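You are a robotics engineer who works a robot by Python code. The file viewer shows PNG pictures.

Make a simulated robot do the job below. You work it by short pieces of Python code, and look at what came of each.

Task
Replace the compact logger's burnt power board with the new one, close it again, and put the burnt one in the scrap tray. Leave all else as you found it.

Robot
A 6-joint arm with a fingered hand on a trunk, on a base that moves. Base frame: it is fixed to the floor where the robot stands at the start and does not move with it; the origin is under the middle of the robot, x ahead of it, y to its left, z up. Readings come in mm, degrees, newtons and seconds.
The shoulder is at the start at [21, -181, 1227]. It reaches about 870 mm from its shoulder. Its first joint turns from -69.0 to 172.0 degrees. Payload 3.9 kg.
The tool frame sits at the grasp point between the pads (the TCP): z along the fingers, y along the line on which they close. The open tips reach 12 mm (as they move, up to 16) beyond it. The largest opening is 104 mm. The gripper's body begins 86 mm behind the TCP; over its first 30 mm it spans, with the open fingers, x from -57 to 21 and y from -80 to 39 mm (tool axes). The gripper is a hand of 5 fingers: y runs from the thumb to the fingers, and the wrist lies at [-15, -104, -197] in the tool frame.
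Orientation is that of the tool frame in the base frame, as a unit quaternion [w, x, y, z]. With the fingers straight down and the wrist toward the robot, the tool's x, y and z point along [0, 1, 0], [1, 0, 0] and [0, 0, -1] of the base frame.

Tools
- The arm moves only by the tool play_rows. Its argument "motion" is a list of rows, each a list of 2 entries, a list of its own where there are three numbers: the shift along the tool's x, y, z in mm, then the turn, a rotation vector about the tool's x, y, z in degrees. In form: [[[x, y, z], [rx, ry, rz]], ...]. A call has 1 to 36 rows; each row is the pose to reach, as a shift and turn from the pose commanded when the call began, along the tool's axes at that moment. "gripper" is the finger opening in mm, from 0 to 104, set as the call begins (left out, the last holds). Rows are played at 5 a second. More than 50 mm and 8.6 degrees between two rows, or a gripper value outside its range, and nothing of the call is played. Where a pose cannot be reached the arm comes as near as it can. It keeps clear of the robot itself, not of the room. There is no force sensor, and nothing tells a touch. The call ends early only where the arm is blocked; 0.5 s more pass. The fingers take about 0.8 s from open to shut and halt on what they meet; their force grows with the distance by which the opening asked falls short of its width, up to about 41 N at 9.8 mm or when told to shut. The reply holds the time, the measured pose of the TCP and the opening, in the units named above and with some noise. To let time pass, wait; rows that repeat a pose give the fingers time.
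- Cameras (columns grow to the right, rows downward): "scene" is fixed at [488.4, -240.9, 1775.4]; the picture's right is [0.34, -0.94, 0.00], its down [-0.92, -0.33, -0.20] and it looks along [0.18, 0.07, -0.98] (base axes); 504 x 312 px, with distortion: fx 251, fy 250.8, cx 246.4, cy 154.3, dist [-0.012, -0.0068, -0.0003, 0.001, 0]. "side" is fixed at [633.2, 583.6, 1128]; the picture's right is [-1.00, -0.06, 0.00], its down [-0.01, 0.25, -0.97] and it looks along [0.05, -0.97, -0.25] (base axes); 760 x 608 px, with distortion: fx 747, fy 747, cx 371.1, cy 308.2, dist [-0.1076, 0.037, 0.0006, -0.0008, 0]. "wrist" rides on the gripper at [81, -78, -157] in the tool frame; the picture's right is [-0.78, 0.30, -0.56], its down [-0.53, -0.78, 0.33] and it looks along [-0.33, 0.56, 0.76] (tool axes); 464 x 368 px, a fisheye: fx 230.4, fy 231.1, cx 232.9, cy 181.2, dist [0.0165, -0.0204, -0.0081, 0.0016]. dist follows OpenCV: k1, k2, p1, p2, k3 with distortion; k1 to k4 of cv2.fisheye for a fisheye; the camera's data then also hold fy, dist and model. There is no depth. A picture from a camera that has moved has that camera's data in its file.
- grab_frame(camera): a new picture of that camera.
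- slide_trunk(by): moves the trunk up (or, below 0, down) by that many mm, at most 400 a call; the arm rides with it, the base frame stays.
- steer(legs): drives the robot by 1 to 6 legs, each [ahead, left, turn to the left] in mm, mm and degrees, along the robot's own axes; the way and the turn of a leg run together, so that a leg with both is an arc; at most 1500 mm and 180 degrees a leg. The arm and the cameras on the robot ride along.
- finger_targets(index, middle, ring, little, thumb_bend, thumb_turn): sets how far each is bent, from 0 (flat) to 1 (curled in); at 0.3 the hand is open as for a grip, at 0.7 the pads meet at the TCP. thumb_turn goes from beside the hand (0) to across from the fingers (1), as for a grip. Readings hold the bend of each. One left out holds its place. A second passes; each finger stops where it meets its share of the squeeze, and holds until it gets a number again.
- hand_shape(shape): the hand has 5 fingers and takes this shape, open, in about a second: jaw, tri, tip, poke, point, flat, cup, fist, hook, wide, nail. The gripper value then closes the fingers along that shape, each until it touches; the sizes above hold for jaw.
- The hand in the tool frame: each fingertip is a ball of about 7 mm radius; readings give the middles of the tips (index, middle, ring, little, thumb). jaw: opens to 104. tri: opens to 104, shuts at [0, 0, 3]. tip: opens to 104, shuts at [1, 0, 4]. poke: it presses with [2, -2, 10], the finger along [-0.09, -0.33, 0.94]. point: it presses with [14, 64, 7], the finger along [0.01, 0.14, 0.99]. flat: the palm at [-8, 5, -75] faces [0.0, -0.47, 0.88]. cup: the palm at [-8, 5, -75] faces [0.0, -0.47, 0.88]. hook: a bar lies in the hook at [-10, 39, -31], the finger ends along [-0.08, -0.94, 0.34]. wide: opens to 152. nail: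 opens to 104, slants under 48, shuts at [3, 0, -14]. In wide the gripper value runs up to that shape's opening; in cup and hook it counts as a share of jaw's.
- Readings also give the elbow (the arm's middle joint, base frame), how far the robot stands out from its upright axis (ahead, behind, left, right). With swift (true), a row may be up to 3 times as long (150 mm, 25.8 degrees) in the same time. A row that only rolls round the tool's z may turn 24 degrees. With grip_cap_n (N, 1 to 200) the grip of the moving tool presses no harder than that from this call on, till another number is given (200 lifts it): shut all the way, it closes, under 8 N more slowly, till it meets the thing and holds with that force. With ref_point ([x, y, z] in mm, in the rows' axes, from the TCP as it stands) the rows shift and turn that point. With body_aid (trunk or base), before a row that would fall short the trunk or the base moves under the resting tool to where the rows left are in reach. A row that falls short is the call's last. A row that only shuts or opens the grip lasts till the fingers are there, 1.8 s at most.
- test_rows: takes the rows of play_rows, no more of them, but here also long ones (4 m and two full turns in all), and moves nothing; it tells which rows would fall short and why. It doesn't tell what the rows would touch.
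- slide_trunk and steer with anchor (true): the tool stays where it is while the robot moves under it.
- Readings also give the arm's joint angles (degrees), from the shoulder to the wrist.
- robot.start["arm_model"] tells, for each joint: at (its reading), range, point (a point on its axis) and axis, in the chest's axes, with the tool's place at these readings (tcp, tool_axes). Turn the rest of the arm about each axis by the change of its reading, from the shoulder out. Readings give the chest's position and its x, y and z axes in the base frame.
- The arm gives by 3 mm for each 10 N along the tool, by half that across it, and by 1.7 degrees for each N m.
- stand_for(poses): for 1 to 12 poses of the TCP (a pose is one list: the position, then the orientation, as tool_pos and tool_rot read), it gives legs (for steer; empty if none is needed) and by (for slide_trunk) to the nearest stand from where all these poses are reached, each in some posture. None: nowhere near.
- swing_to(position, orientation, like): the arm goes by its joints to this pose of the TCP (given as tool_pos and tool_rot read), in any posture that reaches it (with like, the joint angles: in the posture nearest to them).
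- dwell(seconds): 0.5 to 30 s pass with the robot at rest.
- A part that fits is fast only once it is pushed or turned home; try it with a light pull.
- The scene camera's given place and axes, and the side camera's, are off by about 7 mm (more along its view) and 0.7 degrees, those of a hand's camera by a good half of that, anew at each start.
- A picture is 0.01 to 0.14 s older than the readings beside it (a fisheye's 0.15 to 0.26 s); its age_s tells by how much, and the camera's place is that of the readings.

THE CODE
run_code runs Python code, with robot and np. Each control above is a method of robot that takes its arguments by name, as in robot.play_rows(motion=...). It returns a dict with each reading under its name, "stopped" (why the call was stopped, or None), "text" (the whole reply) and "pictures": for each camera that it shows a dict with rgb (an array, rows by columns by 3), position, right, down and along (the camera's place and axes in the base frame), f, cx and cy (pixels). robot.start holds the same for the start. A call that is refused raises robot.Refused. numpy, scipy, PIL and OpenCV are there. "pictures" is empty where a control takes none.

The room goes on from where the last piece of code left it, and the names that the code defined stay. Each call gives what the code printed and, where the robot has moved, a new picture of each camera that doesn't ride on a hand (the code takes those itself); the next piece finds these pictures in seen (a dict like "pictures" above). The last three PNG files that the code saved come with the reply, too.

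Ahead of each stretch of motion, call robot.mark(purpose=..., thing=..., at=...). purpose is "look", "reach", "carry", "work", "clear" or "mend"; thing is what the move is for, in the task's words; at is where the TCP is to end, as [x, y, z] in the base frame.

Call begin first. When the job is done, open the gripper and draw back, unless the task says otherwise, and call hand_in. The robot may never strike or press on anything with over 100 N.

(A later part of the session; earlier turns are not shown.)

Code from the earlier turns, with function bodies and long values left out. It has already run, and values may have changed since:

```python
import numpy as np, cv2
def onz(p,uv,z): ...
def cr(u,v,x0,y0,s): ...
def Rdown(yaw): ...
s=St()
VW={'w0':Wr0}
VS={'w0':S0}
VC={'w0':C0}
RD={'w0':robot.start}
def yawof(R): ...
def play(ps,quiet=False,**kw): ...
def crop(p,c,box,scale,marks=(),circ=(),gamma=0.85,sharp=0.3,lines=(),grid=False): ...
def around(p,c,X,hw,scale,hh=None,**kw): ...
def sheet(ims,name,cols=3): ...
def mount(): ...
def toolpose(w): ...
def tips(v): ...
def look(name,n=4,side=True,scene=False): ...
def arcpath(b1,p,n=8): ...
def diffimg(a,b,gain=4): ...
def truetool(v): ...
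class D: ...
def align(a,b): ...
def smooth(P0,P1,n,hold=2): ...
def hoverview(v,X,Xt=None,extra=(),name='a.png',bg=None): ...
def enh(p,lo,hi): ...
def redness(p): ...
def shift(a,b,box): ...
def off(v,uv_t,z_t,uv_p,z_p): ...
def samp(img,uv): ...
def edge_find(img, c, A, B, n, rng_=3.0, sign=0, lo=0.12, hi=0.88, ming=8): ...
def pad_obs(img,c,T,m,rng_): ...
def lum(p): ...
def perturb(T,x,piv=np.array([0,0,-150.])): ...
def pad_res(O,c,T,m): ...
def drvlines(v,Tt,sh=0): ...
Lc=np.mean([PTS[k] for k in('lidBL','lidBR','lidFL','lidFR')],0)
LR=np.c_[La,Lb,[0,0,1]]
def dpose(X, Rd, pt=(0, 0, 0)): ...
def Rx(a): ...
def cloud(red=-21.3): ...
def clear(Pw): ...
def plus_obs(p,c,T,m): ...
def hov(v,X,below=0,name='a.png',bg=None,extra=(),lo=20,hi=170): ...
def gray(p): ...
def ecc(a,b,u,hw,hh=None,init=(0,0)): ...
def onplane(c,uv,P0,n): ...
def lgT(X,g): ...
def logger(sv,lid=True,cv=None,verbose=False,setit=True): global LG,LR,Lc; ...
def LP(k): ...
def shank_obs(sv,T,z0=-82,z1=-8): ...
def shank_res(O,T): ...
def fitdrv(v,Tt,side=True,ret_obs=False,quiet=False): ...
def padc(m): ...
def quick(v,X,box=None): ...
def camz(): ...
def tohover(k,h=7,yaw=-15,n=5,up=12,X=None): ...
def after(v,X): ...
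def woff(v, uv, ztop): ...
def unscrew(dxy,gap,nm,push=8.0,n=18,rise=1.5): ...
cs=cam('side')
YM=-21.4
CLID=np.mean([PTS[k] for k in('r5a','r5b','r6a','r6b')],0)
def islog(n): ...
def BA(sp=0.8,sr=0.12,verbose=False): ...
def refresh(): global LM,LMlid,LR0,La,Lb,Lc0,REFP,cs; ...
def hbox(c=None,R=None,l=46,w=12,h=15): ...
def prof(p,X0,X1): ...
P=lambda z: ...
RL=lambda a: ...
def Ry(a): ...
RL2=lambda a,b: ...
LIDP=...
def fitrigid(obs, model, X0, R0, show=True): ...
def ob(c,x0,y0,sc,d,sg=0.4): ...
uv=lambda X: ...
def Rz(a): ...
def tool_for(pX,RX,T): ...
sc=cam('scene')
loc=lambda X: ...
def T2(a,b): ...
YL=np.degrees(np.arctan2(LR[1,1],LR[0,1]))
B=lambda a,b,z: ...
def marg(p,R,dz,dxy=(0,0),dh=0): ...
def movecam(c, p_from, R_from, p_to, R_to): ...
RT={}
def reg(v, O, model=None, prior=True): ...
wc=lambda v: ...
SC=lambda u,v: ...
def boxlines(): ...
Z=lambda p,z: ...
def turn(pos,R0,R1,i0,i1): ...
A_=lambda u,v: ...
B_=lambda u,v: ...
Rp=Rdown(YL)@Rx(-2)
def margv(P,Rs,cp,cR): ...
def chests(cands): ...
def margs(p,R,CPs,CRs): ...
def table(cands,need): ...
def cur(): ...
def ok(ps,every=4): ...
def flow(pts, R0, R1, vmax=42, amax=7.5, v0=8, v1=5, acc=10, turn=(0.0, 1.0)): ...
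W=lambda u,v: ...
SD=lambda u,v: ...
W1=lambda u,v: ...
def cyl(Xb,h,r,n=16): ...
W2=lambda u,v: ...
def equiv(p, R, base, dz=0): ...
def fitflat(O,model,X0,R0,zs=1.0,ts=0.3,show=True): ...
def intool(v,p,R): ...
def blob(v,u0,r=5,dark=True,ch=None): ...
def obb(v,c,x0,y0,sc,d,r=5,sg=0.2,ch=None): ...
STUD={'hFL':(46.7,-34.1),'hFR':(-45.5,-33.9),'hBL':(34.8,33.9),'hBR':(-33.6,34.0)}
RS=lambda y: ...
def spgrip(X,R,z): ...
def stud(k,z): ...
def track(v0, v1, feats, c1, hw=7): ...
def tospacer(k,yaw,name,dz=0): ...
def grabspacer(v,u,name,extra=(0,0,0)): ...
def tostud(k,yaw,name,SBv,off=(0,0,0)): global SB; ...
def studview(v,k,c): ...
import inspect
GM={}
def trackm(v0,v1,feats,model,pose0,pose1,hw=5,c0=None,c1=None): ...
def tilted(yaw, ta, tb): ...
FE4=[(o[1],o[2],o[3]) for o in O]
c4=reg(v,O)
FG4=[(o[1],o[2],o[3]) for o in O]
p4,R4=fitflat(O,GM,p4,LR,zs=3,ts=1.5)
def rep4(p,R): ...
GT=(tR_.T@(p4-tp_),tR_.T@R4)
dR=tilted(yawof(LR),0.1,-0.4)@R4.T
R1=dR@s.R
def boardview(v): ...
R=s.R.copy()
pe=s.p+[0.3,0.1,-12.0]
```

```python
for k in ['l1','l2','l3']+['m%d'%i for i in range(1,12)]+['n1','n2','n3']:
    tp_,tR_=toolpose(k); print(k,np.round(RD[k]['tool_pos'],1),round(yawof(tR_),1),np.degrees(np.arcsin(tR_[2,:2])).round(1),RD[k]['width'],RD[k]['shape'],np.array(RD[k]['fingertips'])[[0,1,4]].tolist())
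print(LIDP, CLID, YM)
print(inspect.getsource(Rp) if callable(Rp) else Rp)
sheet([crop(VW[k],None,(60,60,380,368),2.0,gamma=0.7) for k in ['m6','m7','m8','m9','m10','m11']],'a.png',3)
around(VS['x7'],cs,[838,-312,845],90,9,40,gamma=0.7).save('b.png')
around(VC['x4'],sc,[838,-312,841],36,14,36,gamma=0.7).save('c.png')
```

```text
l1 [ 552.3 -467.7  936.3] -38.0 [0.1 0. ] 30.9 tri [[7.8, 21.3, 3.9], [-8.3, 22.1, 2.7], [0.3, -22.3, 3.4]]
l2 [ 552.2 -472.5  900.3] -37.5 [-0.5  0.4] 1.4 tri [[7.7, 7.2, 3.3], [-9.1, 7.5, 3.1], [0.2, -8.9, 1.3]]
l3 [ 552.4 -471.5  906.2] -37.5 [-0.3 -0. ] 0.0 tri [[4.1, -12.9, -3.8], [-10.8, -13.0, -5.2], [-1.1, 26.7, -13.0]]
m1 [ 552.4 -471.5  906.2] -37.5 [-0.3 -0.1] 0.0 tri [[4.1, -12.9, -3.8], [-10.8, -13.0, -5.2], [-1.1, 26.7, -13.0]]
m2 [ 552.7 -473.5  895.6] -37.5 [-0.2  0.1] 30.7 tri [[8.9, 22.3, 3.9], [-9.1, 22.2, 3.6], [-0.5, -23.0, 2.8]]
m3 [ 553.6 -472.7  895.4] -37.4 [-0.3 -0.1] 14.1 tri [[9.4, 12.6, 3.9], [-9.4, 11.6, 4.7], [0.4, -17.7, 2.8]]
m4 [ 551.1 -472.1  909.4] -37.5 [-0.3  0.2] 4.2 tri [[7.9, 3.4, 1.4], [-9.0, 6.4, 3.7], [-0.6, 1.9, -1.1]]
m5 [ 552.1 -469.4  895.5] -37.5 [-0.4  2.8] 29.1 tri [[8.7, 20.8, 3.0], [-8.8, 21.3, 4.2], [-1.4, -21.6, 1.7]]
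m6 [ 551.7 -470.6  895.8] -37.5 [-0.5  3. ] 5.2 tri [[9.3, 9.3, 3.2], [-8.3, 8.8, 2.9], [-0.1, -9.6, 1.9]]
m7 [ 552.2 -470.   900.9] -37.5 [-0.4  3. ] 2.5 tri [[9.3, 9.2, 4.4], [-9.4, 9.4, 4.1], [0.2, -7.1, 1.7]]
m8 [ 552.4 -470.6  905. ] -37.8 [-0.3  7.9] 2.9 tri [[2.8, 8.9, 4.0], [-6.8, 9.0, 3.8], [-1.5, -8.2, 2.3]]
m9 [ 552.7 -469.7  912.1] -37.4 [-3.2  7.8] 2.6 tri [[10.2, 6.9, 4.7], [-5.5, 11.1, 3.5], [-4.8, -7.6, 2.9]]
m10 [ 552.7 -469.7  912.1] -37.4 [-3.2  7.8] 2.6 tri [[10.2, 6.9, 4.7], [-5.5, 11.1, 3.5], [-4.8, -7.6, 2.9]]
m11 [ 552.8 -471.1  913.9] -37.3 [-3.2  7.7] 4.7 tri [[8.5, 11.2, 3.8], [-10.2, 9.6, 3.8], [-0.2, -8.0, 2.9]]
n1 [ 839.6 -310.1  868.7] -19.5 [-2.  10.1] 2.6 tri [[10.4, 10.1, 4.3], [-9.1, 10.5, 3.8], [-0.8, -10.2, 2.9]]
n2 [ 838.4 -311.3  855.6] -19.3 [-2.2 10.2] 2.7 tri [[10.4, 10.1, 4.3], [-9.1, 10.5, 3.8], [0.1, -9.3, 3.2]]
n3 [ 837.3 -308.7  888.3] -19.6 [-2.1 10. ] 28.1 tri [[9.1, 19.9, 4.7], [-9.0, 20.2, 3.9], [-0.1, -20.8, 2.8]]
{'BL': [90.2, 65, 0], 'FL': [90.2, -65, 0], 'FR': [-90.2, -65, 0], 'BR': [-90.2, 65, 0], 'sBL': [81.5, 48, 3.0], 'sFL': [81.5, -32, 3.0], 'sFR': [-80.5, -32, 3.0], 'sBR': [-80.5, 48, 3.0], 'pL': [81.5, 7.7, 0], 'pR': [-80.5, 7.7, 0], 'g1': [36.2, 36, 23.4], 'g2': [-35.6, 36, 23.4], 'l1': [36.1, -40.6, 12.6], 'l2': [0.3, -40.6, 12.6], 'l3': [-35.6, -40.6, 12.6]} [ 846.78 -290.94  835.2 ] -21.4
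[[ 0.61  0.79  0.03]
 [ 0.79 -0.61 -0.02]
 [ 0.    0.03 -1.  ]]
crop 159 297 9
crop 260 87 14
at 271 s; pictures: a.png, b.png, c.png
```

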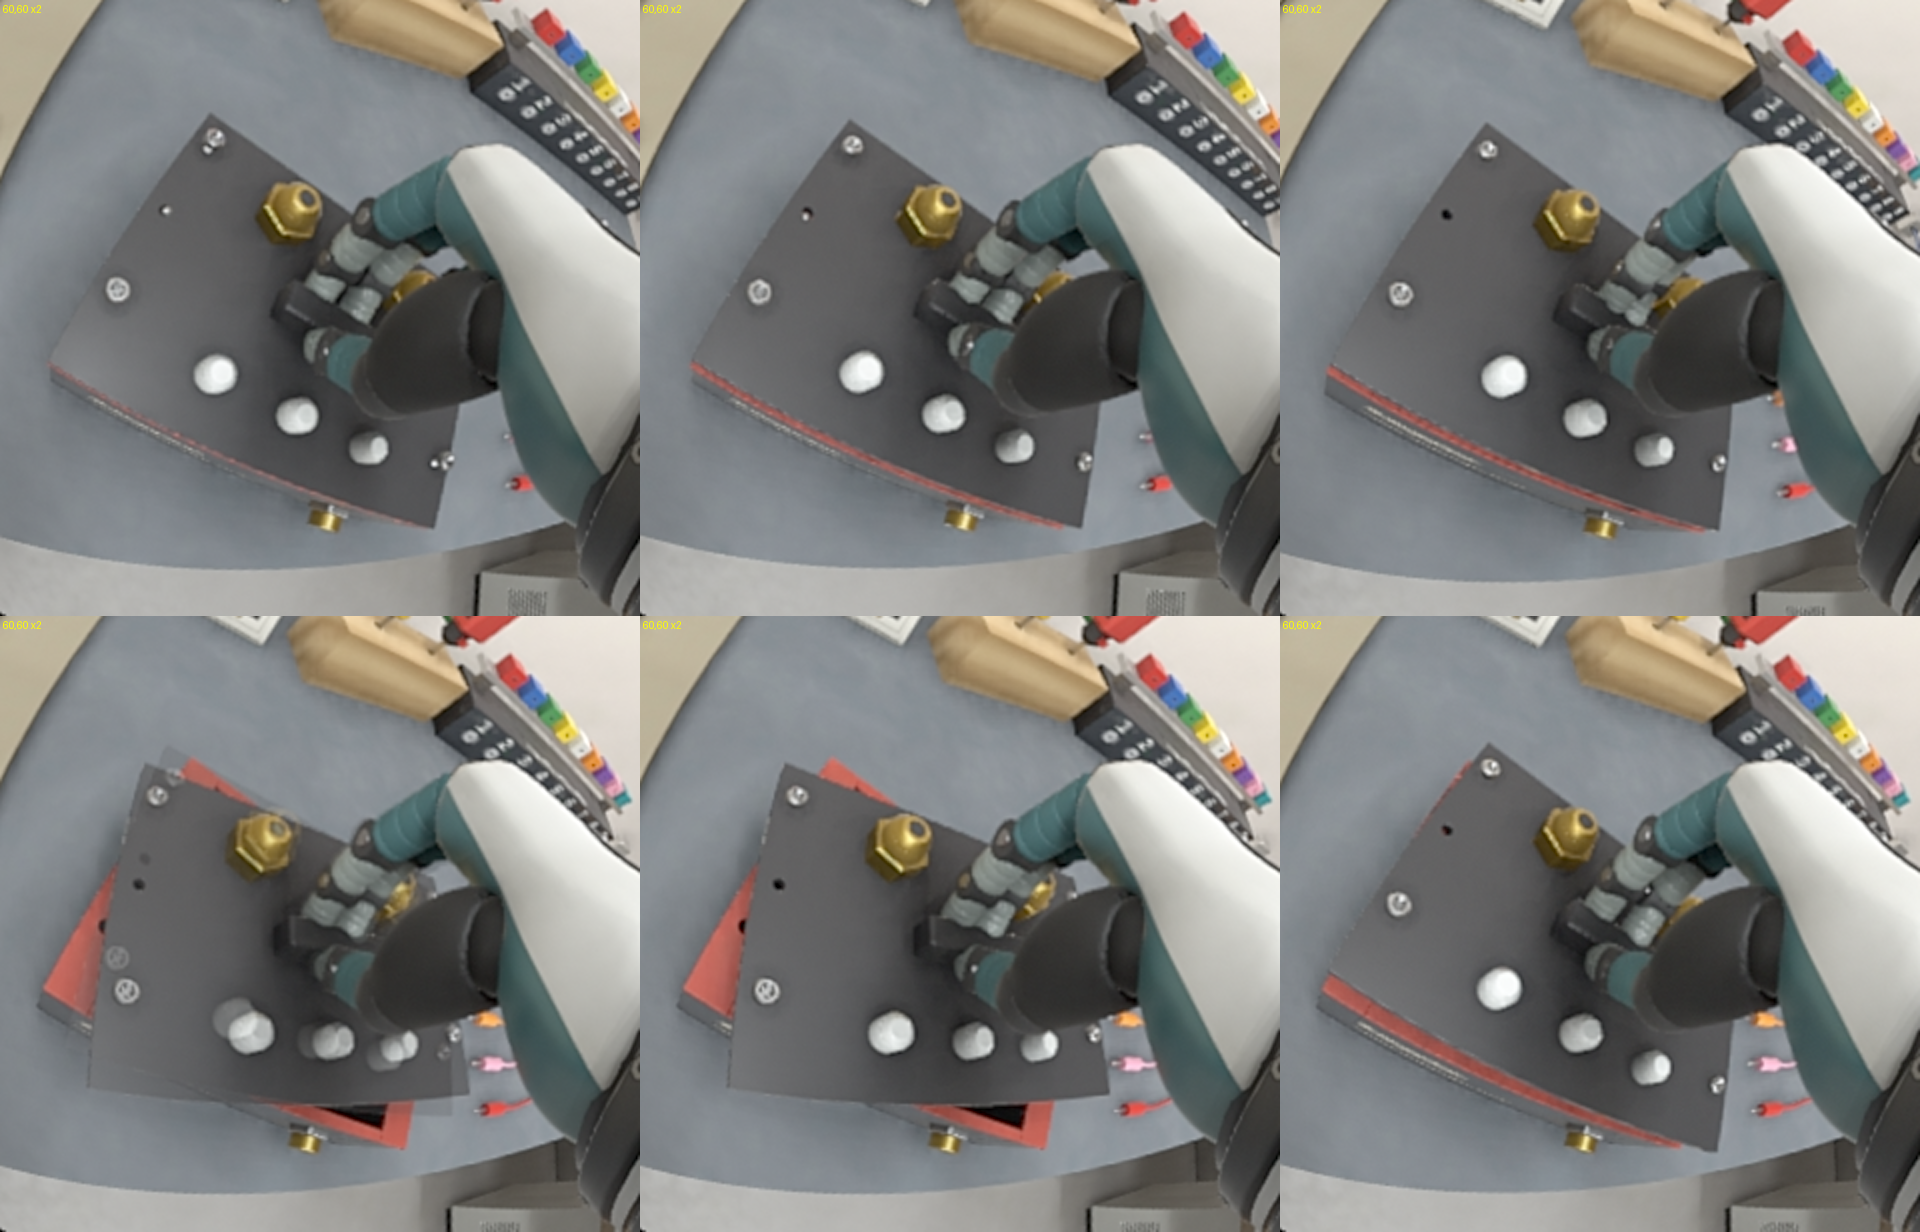

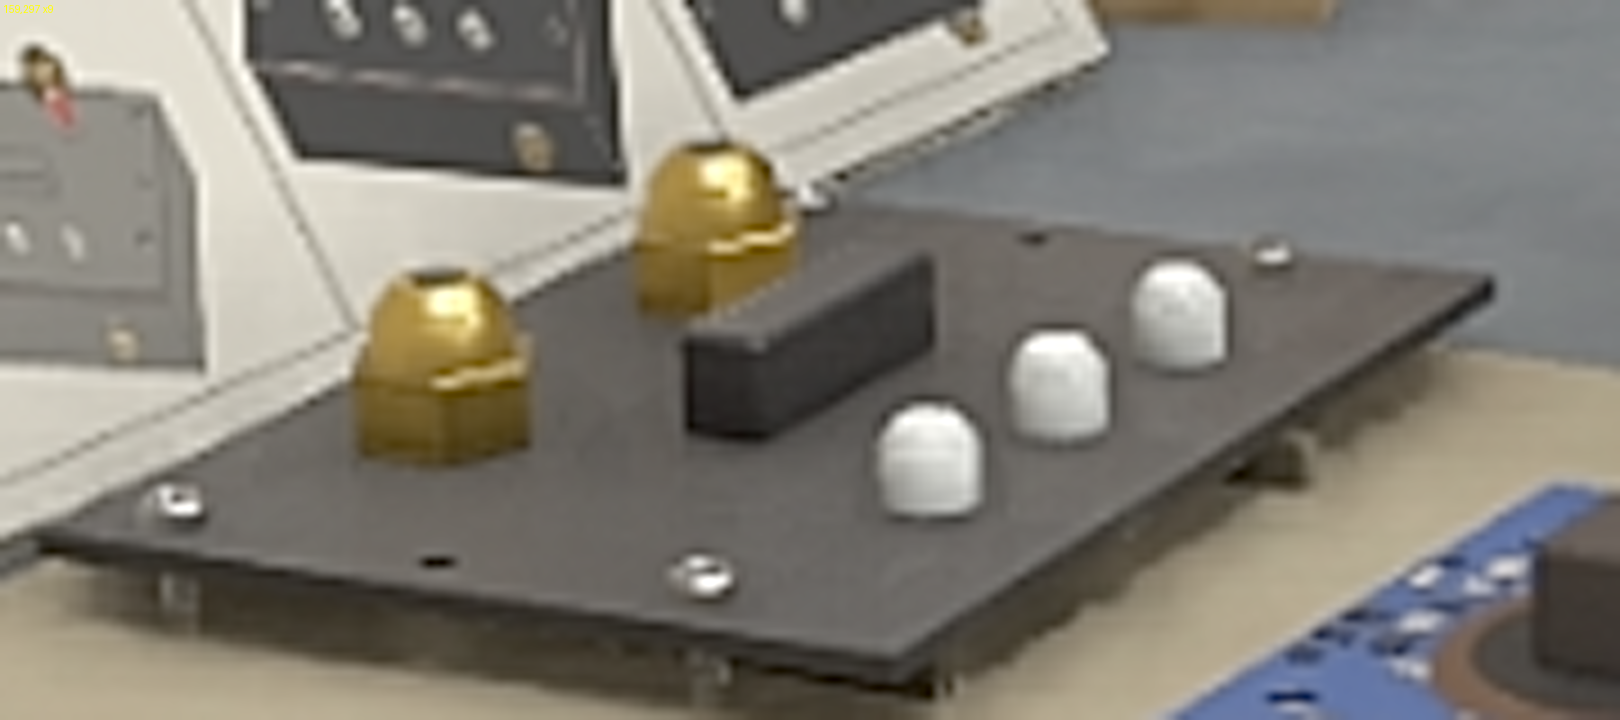

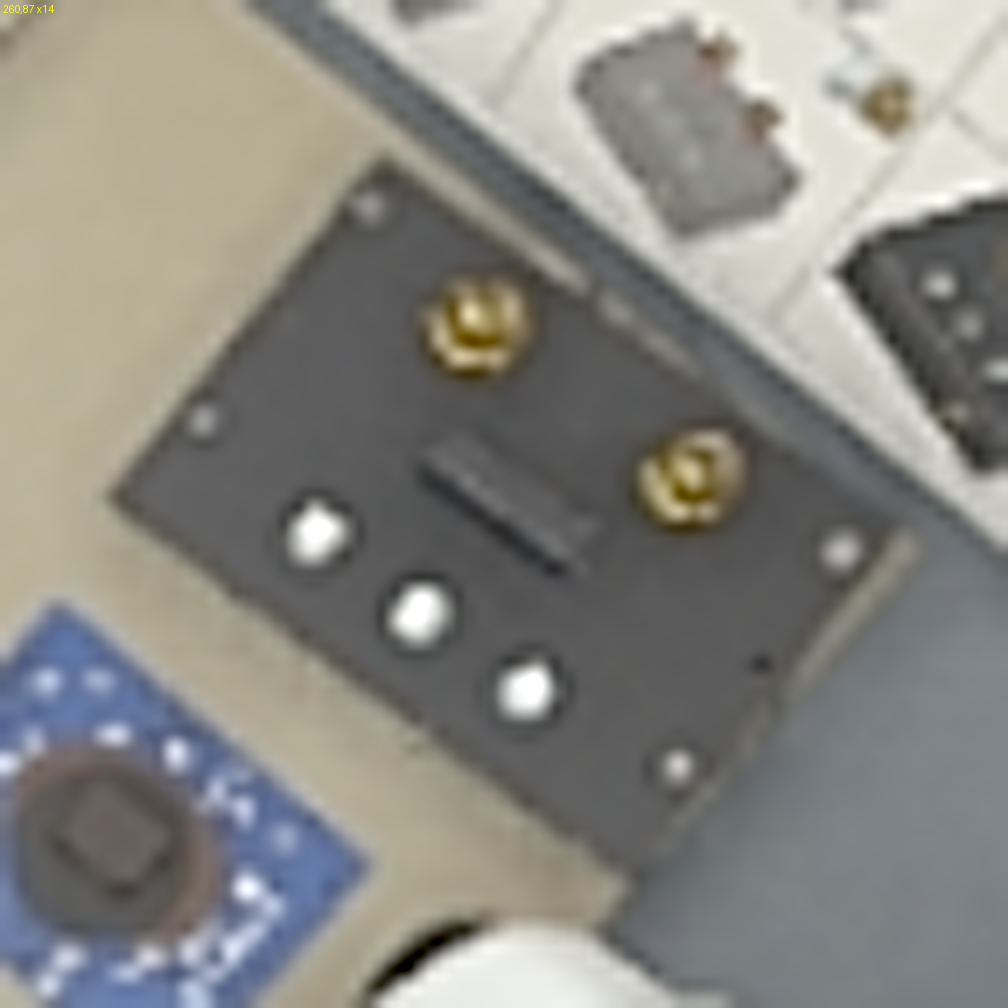

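```python
R=s.R.copy(); p0=s.p.copy()
robot.mark(purpose='clear',thing='green board',at=Z(p0,918).round(1).tolist())
play([(p0+[0,0,z],R) for z in (0,1,4,14,30,45,51,51)],gripper=92)
look('x8',5,True,True); v='x8'
sheet([crop(VW[k],None,(110,125,290,345),5,gamma=0.75) for k in ['g1','x8']],'a.png',2)
print([k for k in VS if k[0] in 'gn'])
sheet([around(VS[k],cs,Lc+[0,0,-8],75,9,32,gamma=0.7) for k in ['g1','x8'] if k in VS],'b.png',1)
crop(VW['n3'],None,(70,90,330,350),4.5,gamma=0.7).save('c.png')
```

```text
t 273.8 stop None pos [ 555.5 -472.9  920.5] err [-1.63  0.14  2.85] rerr [-0.06  0.1  -0.27] yaw -128.5 w 89.8 q [24.6, 32.6, 0.0, 61.4, -8.4, -95.6, 94.5]
x8 tool [ 555.22 -473.56  918.77] minus cmd [-1.91 -0.52  1.12] [-0.1   0.15 -0.33]
['n1', 'n2', 'n3', 'g1', 'g2', 'g3', 'g4', 'g5', 'g6', 'g7']
crop 394 256 9
crop 394 256 9
at 274 s; pictures: scene, side, a.png, b.png, c.png
```

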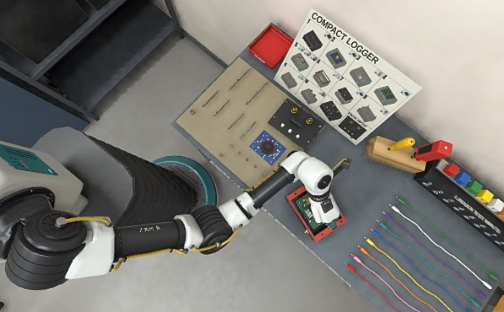

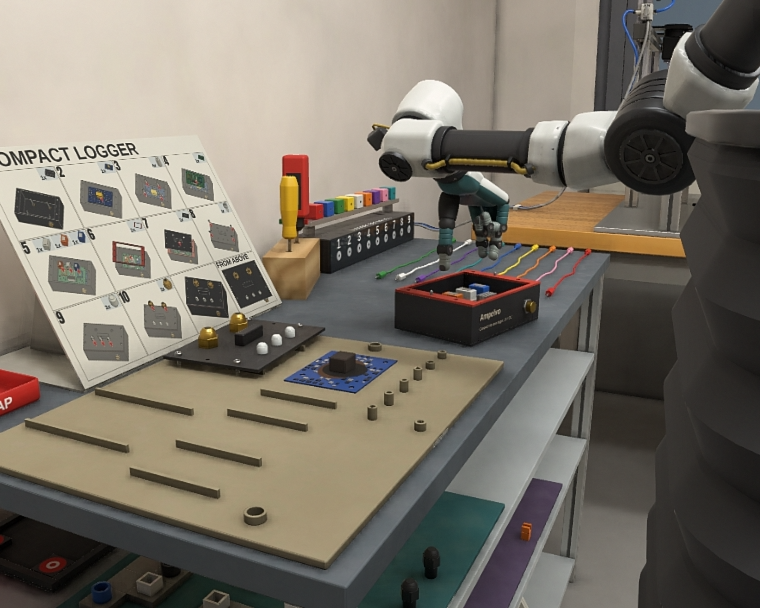

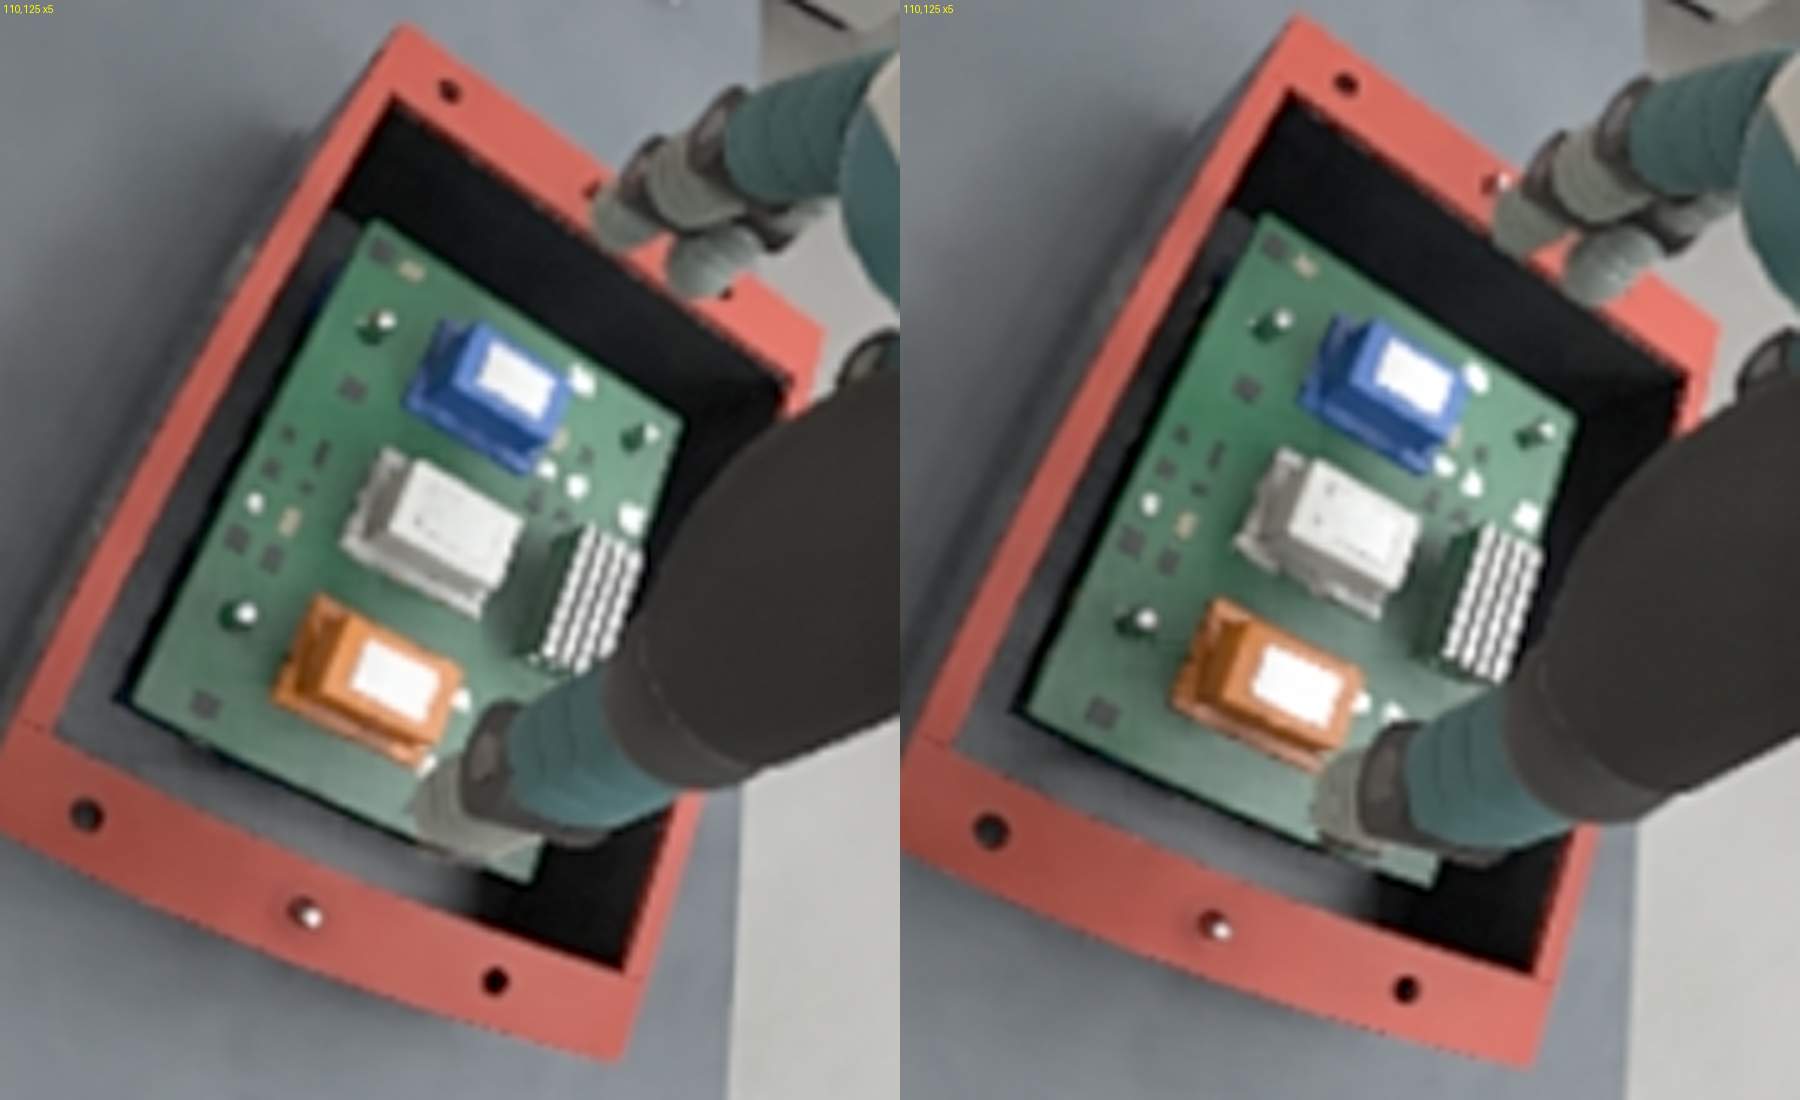

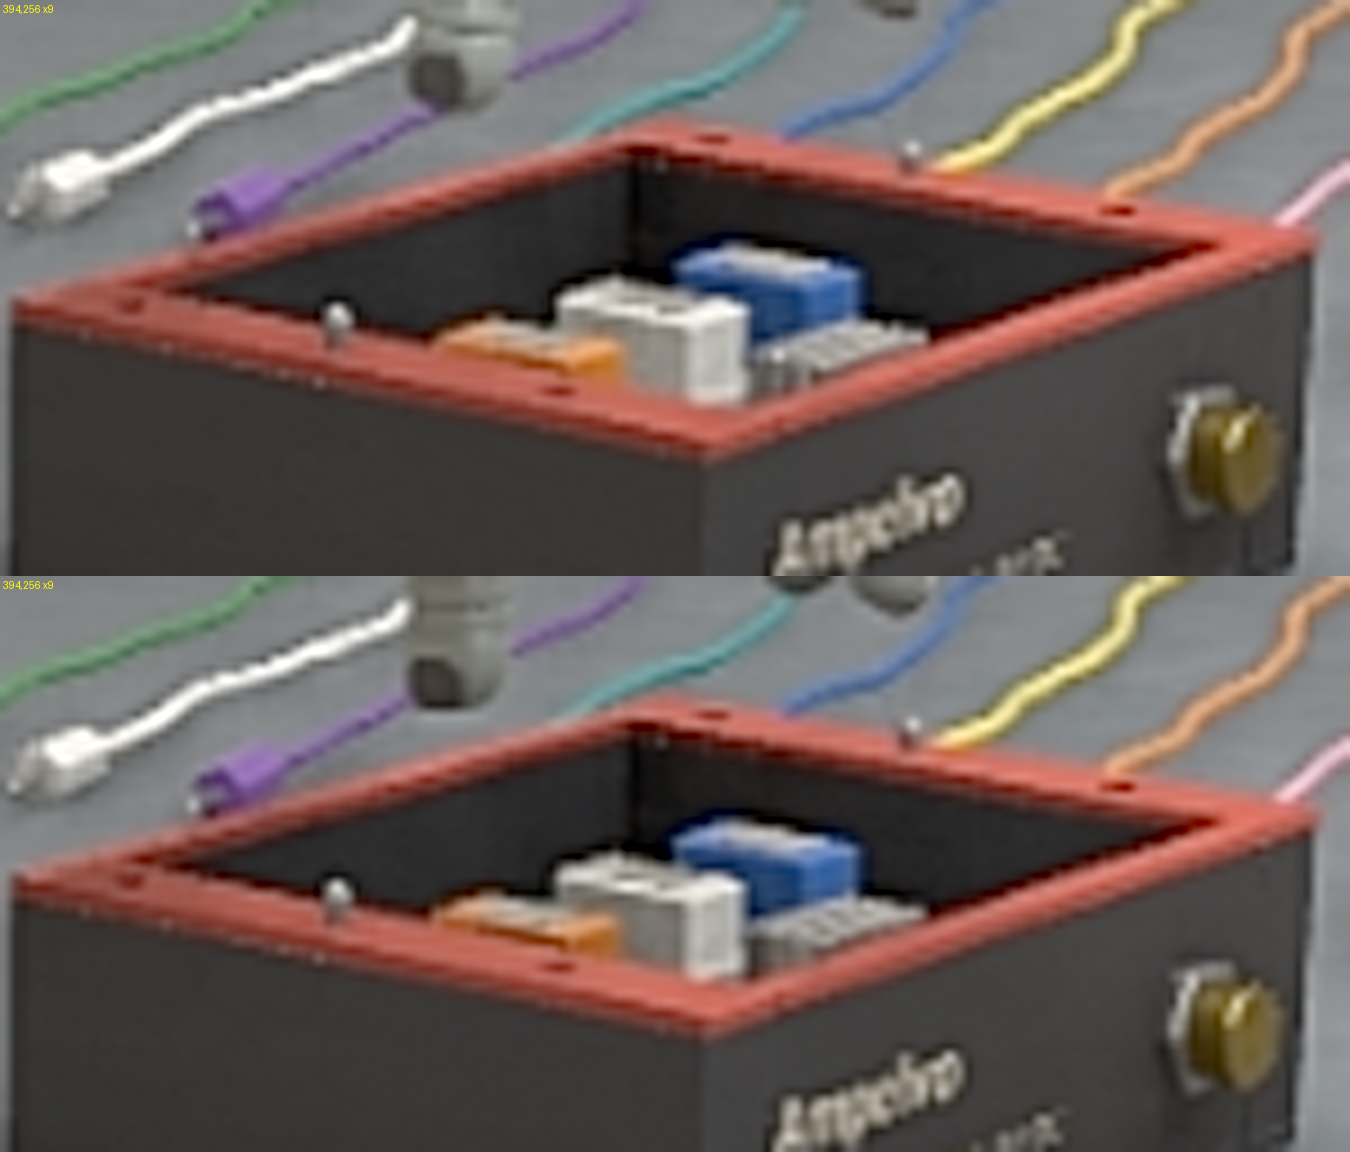

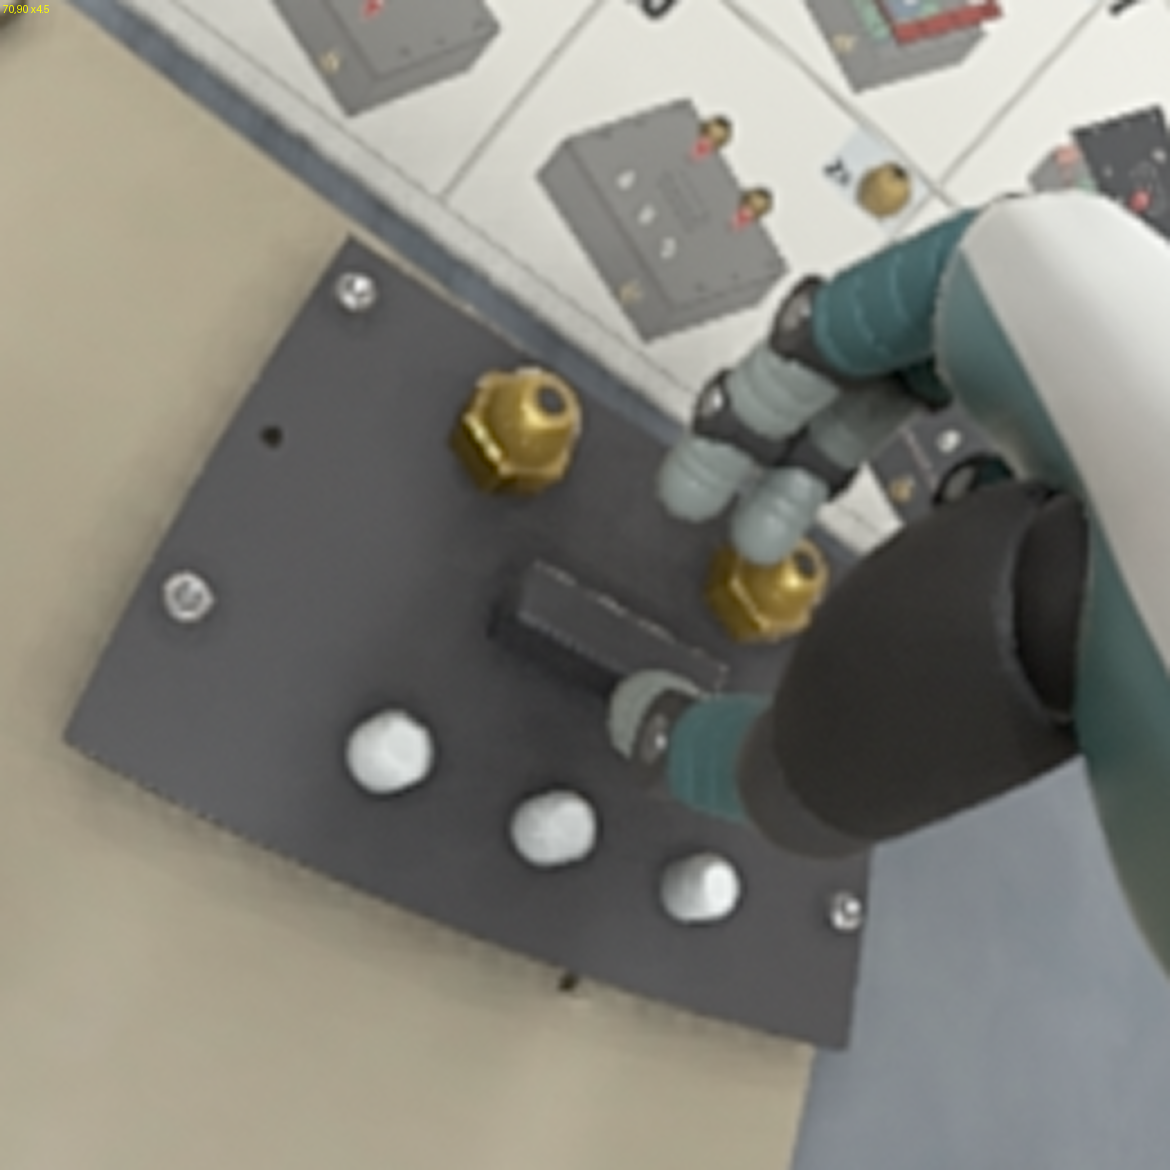

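```python
n3f={'BL':(351,235),'FL':(63,740),'FR':(846,1050),'sBL':(356,291),'sFL':(188,596),'sFR':(846,910),'pL':(271,435),'g1':(550,400),'g2':(806,563)}
c=wc('n3'); O=ob(c,70,90,4.5,n3f,0.35); FLID=[(o[1],o[2],o[3]) for o in O]
pl,Rl=fitflat(O,LIDP,np.array([838,-312,840.5]),Rz(-21.4-YL)@LR,zs=3,ts=1)
YLID=yawof(Rl); print('lid yaw',YLID,yawof(LR),YL,np.degrees(Rl[2,:2]))
for k,u,z in [('h top BL',(539,562),15),('h top BR',(729,666),15),('h top FL',(515,608),15),('h bot FL',(488,630),0)]:
    print(k,((onz(c,cr(*u,70,90,4.5),pl[2]+z)[0]-pl)@Rl).round(1))
for k in ['m6','n1','n2']:
    tp_,tR_=toolpose(k); print(k,((tp_-pl)@Rl).round(1), loc(tp_).round(1))
around(VS['x8'],cs,[838,-312,845],90,9,40,gamma=0.7,marks=[pl+Rl@np.array(LIDP[k]) for k in LIDP]).save('b.png')
RLID=Rdown(YLID)@Rx(-9); print(RLID[2])
pe=pl+Rl@[0,0.3,0]+[0,0,34]
p0=s.p.copy(); R0=s.R.copy(); d=(pe-p0)*[1,1,0]; d/=np.linalg.norm(d)
ps=flow([p0,p0+[0,0,8]+30*d,pe-60*d+[0,0,52],pe+[0,0,36],pe],R0,RLID,v0=12,v1=6,amax=8,turn=(0.0,0.93))
print([(p.round(0).tolist(),round(yawof(R))) for p,R in ps])
ok(ps+[(Z(pe,852),RLID)])
Rb=Rdown(YL)@Rx(-10); ok([(Z(pe,900),RLID),(B(100,30,930),Rb),(B(0,0,930),Rb),(B(0,0,893),Rb)])
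```

```text
pos [ 837.7 -311.9  840.6] rot [ 0.37 -0.4   3.44] res {'BL': [-0.1, -1.0], 'FL': [-0.1, -0.6], 'FR': [0.3, -0.1], 'sBL': [0.0, 0.4], 'sFL': [-0.4, 0.2], 'sFR': [-0.1, -0.1], 'pL': [0.1, 0.2], 'g1': [0.5, 0.1], 'g2': [-0.1, 0.1]}
lid yaw -17.959379888817995 -37.946918726843805 -37.946918726843805 [0.48 0.25]
h top BL [24.   5.8 14.8]
h top BR [-25.5   6.2  15.2]
h top FL [25.7 -6.1 14.8]
h bot FL [24.1 -5.4 -0.2]
m6 [-239.1 -222.1   58.2] [ 0.6  0.7 12.6]
n1 [ 2.2  1.  26.8] [303.8 128.  -15.8]
n2 [ 1.2  0.2 14.7] [302.7 127.5 -27.9]
crop 159 297 9
[ 0.    0.16 -0.99]
[([571.0, -465.0, 920.0], -124), ([592.0, -453.0, 921.0], -117), ([613.0, -441.0, 922.0], -109), ([632.0, -430.0, 922.0], -101), ([649.0, -420.0, 922.0], -94), ([667.0, -410.0, 922.0], -86), ([684.0, -401.0, 922.0], -78), ([700.0, -391.0, 921.0], -71), ([717.0, -381.0, 920.0], -63), ([734.0, -372.0, 919.0], -55), ([752.0, -361.0, 917.0], -47), ([770.0, -351.0, 915.0], -40), ([790.0, -340.0, 911.0], -32), ([811.0, -328.0, 905.0], -24), ([828.0, -318.0, 895.0], -18), ([837.0, -313.0, 883.0], -18), ([838.0, -312.0, 875.0], -18)]
min margin 21 end q [ 31.  15.  53.  21. -40. -12.] max dq 10.0 every row is in reach
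min margin 39 end q [-18.  57.  84.  31. -25.  37.] max dq 42.0 every row is in reach
at 274 s; pictures: scene, side, b.png
```

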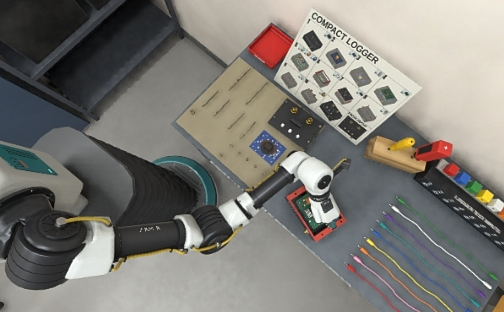

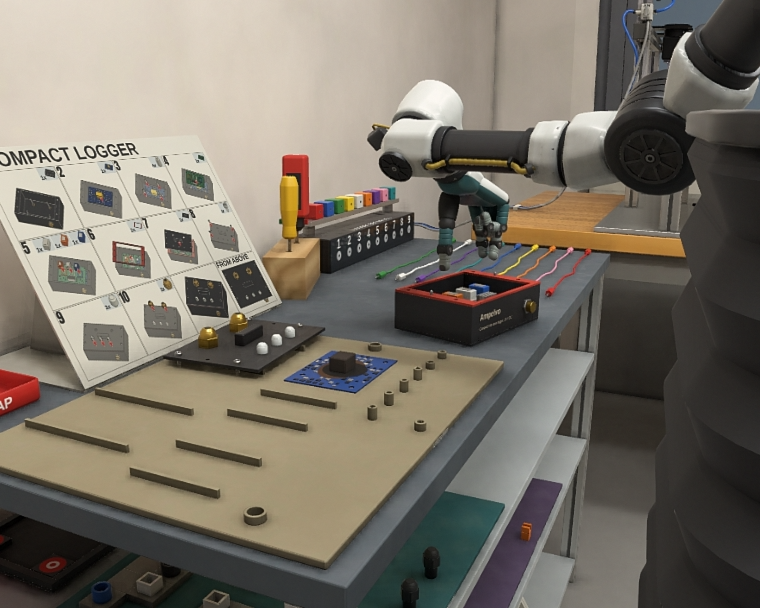

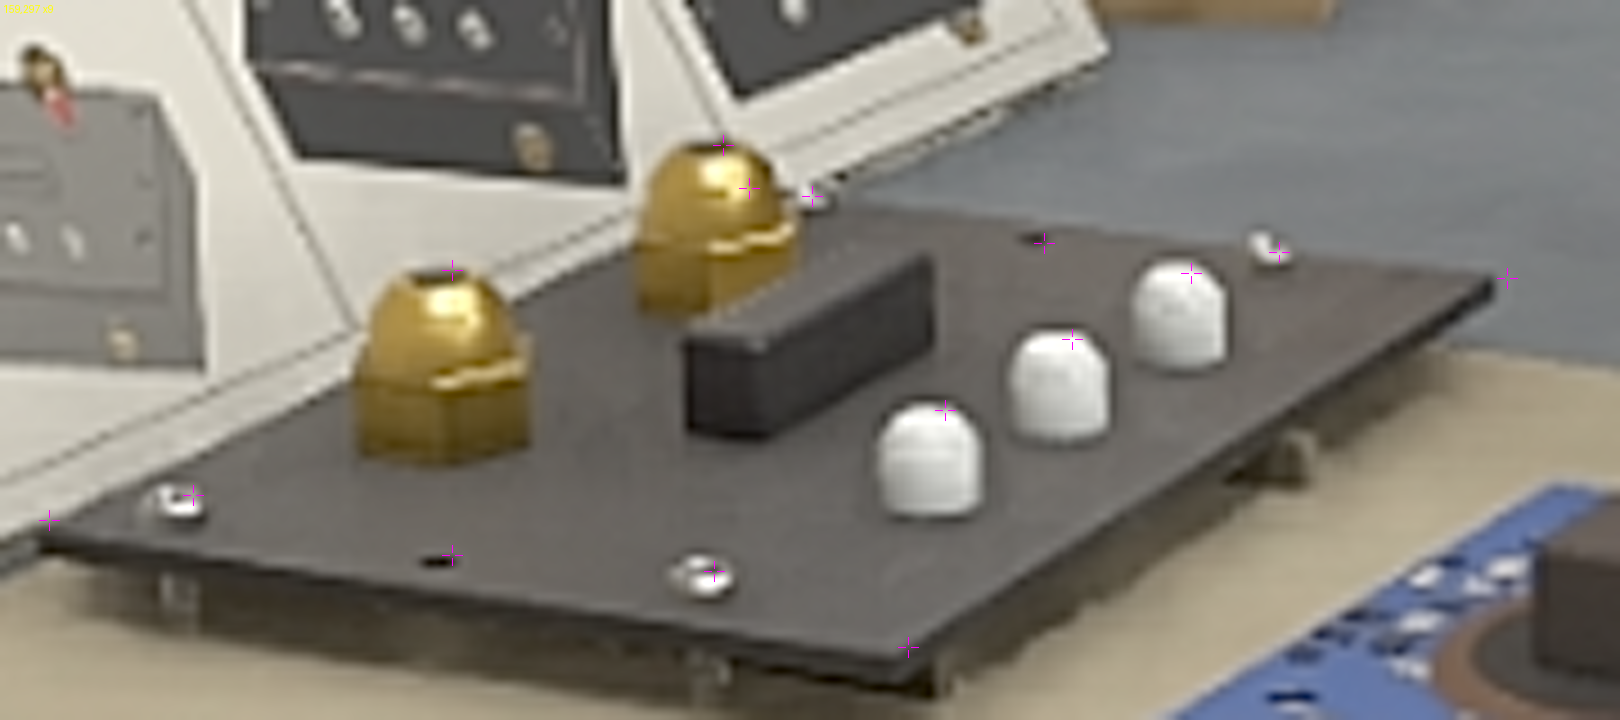

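```python
robot.mark(purpose='reach',thing='lid',at=Z(pe,853.5).round(1).tolist())
play(ps+[ps[-1]]*2,gripper=26)
look('y1',5,True); v='y1'; c=wc(v)
O=trackm('n3',v,FLID,LIDP,(pl,Rl),(pl,Rl),hw=6); pl1,Rl1=fitflat(O,LIDP,pl,Rl,zs=3,ts=0.5)
tp,tR=toolpose(v); print('tool in lid',((tp-pl1)@Rl1).round(1),yawof(tR)-yawof(Rl1),np.degrees(tR[2,:2]))
print(((tips(v)[[0,1,4]]-pl1)@Rl1).round(1))
HND=[[a,b,15] for a,b in [(25,6),(-25,6),(-25,-6),(25,-6),(25,6)]]
crop(VW[v],c,(70,90,330,350),4.5,gamma=0.7,marks=[pl1+Rl1@np.array(LIDP[k]) for k in LIDP],lines=[[pl1+Rl1@np.array(h) for h in HND]]).save('a.png')
around(VS[v],cs,[838,-312,860],60,11,40,gamma=0.7,circ=[(t,7) for t in tips(v)[[0,1,4]]]).save('b.png')
```

```text
t 277.7 stop None pos [ 836.7 -314.   875.6] err [-1.25 -1.96  1.02] rerr [-0.4   0.03  0.22] yaw -17.7 w 24.9 q [29.9, 15.7, 0.0, 60.0, 19.6, -45.0, -9.1]
y1 tool [ 836.58 -312.57  875.49] minus cmd [-1.37 -0.54  0.91] [-0.36  0.11  0.13]
pos [ 837.9 -312.2  839.1] rot [ 0.02 -0.07  0.28] res {'BL': [-0.1, -1.1], 'FL': [0.0, -1.2], 'FR': [0.3, -0.8], 'sBL': [-0.3, 0.5], 'sFL': [-0.4, 0.1], 'sFR': [-0.2, 0.1], 'pL': [0.1, 0.2], 'g1': [0.4, 0.1], 'g2': [0.2, 0.2]}
tool in lid [-0.4 -0.9 36.4] -0.082830376099853 [-0.37  8.97]
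[[  7.9  19.7  35.1]
 [ -9.1  19.5  35.3]
 [ -0.9 -20.8  30.7]]
crop 189 285 11
at 278 s; pictures: scene, side, a.png, b.png
```

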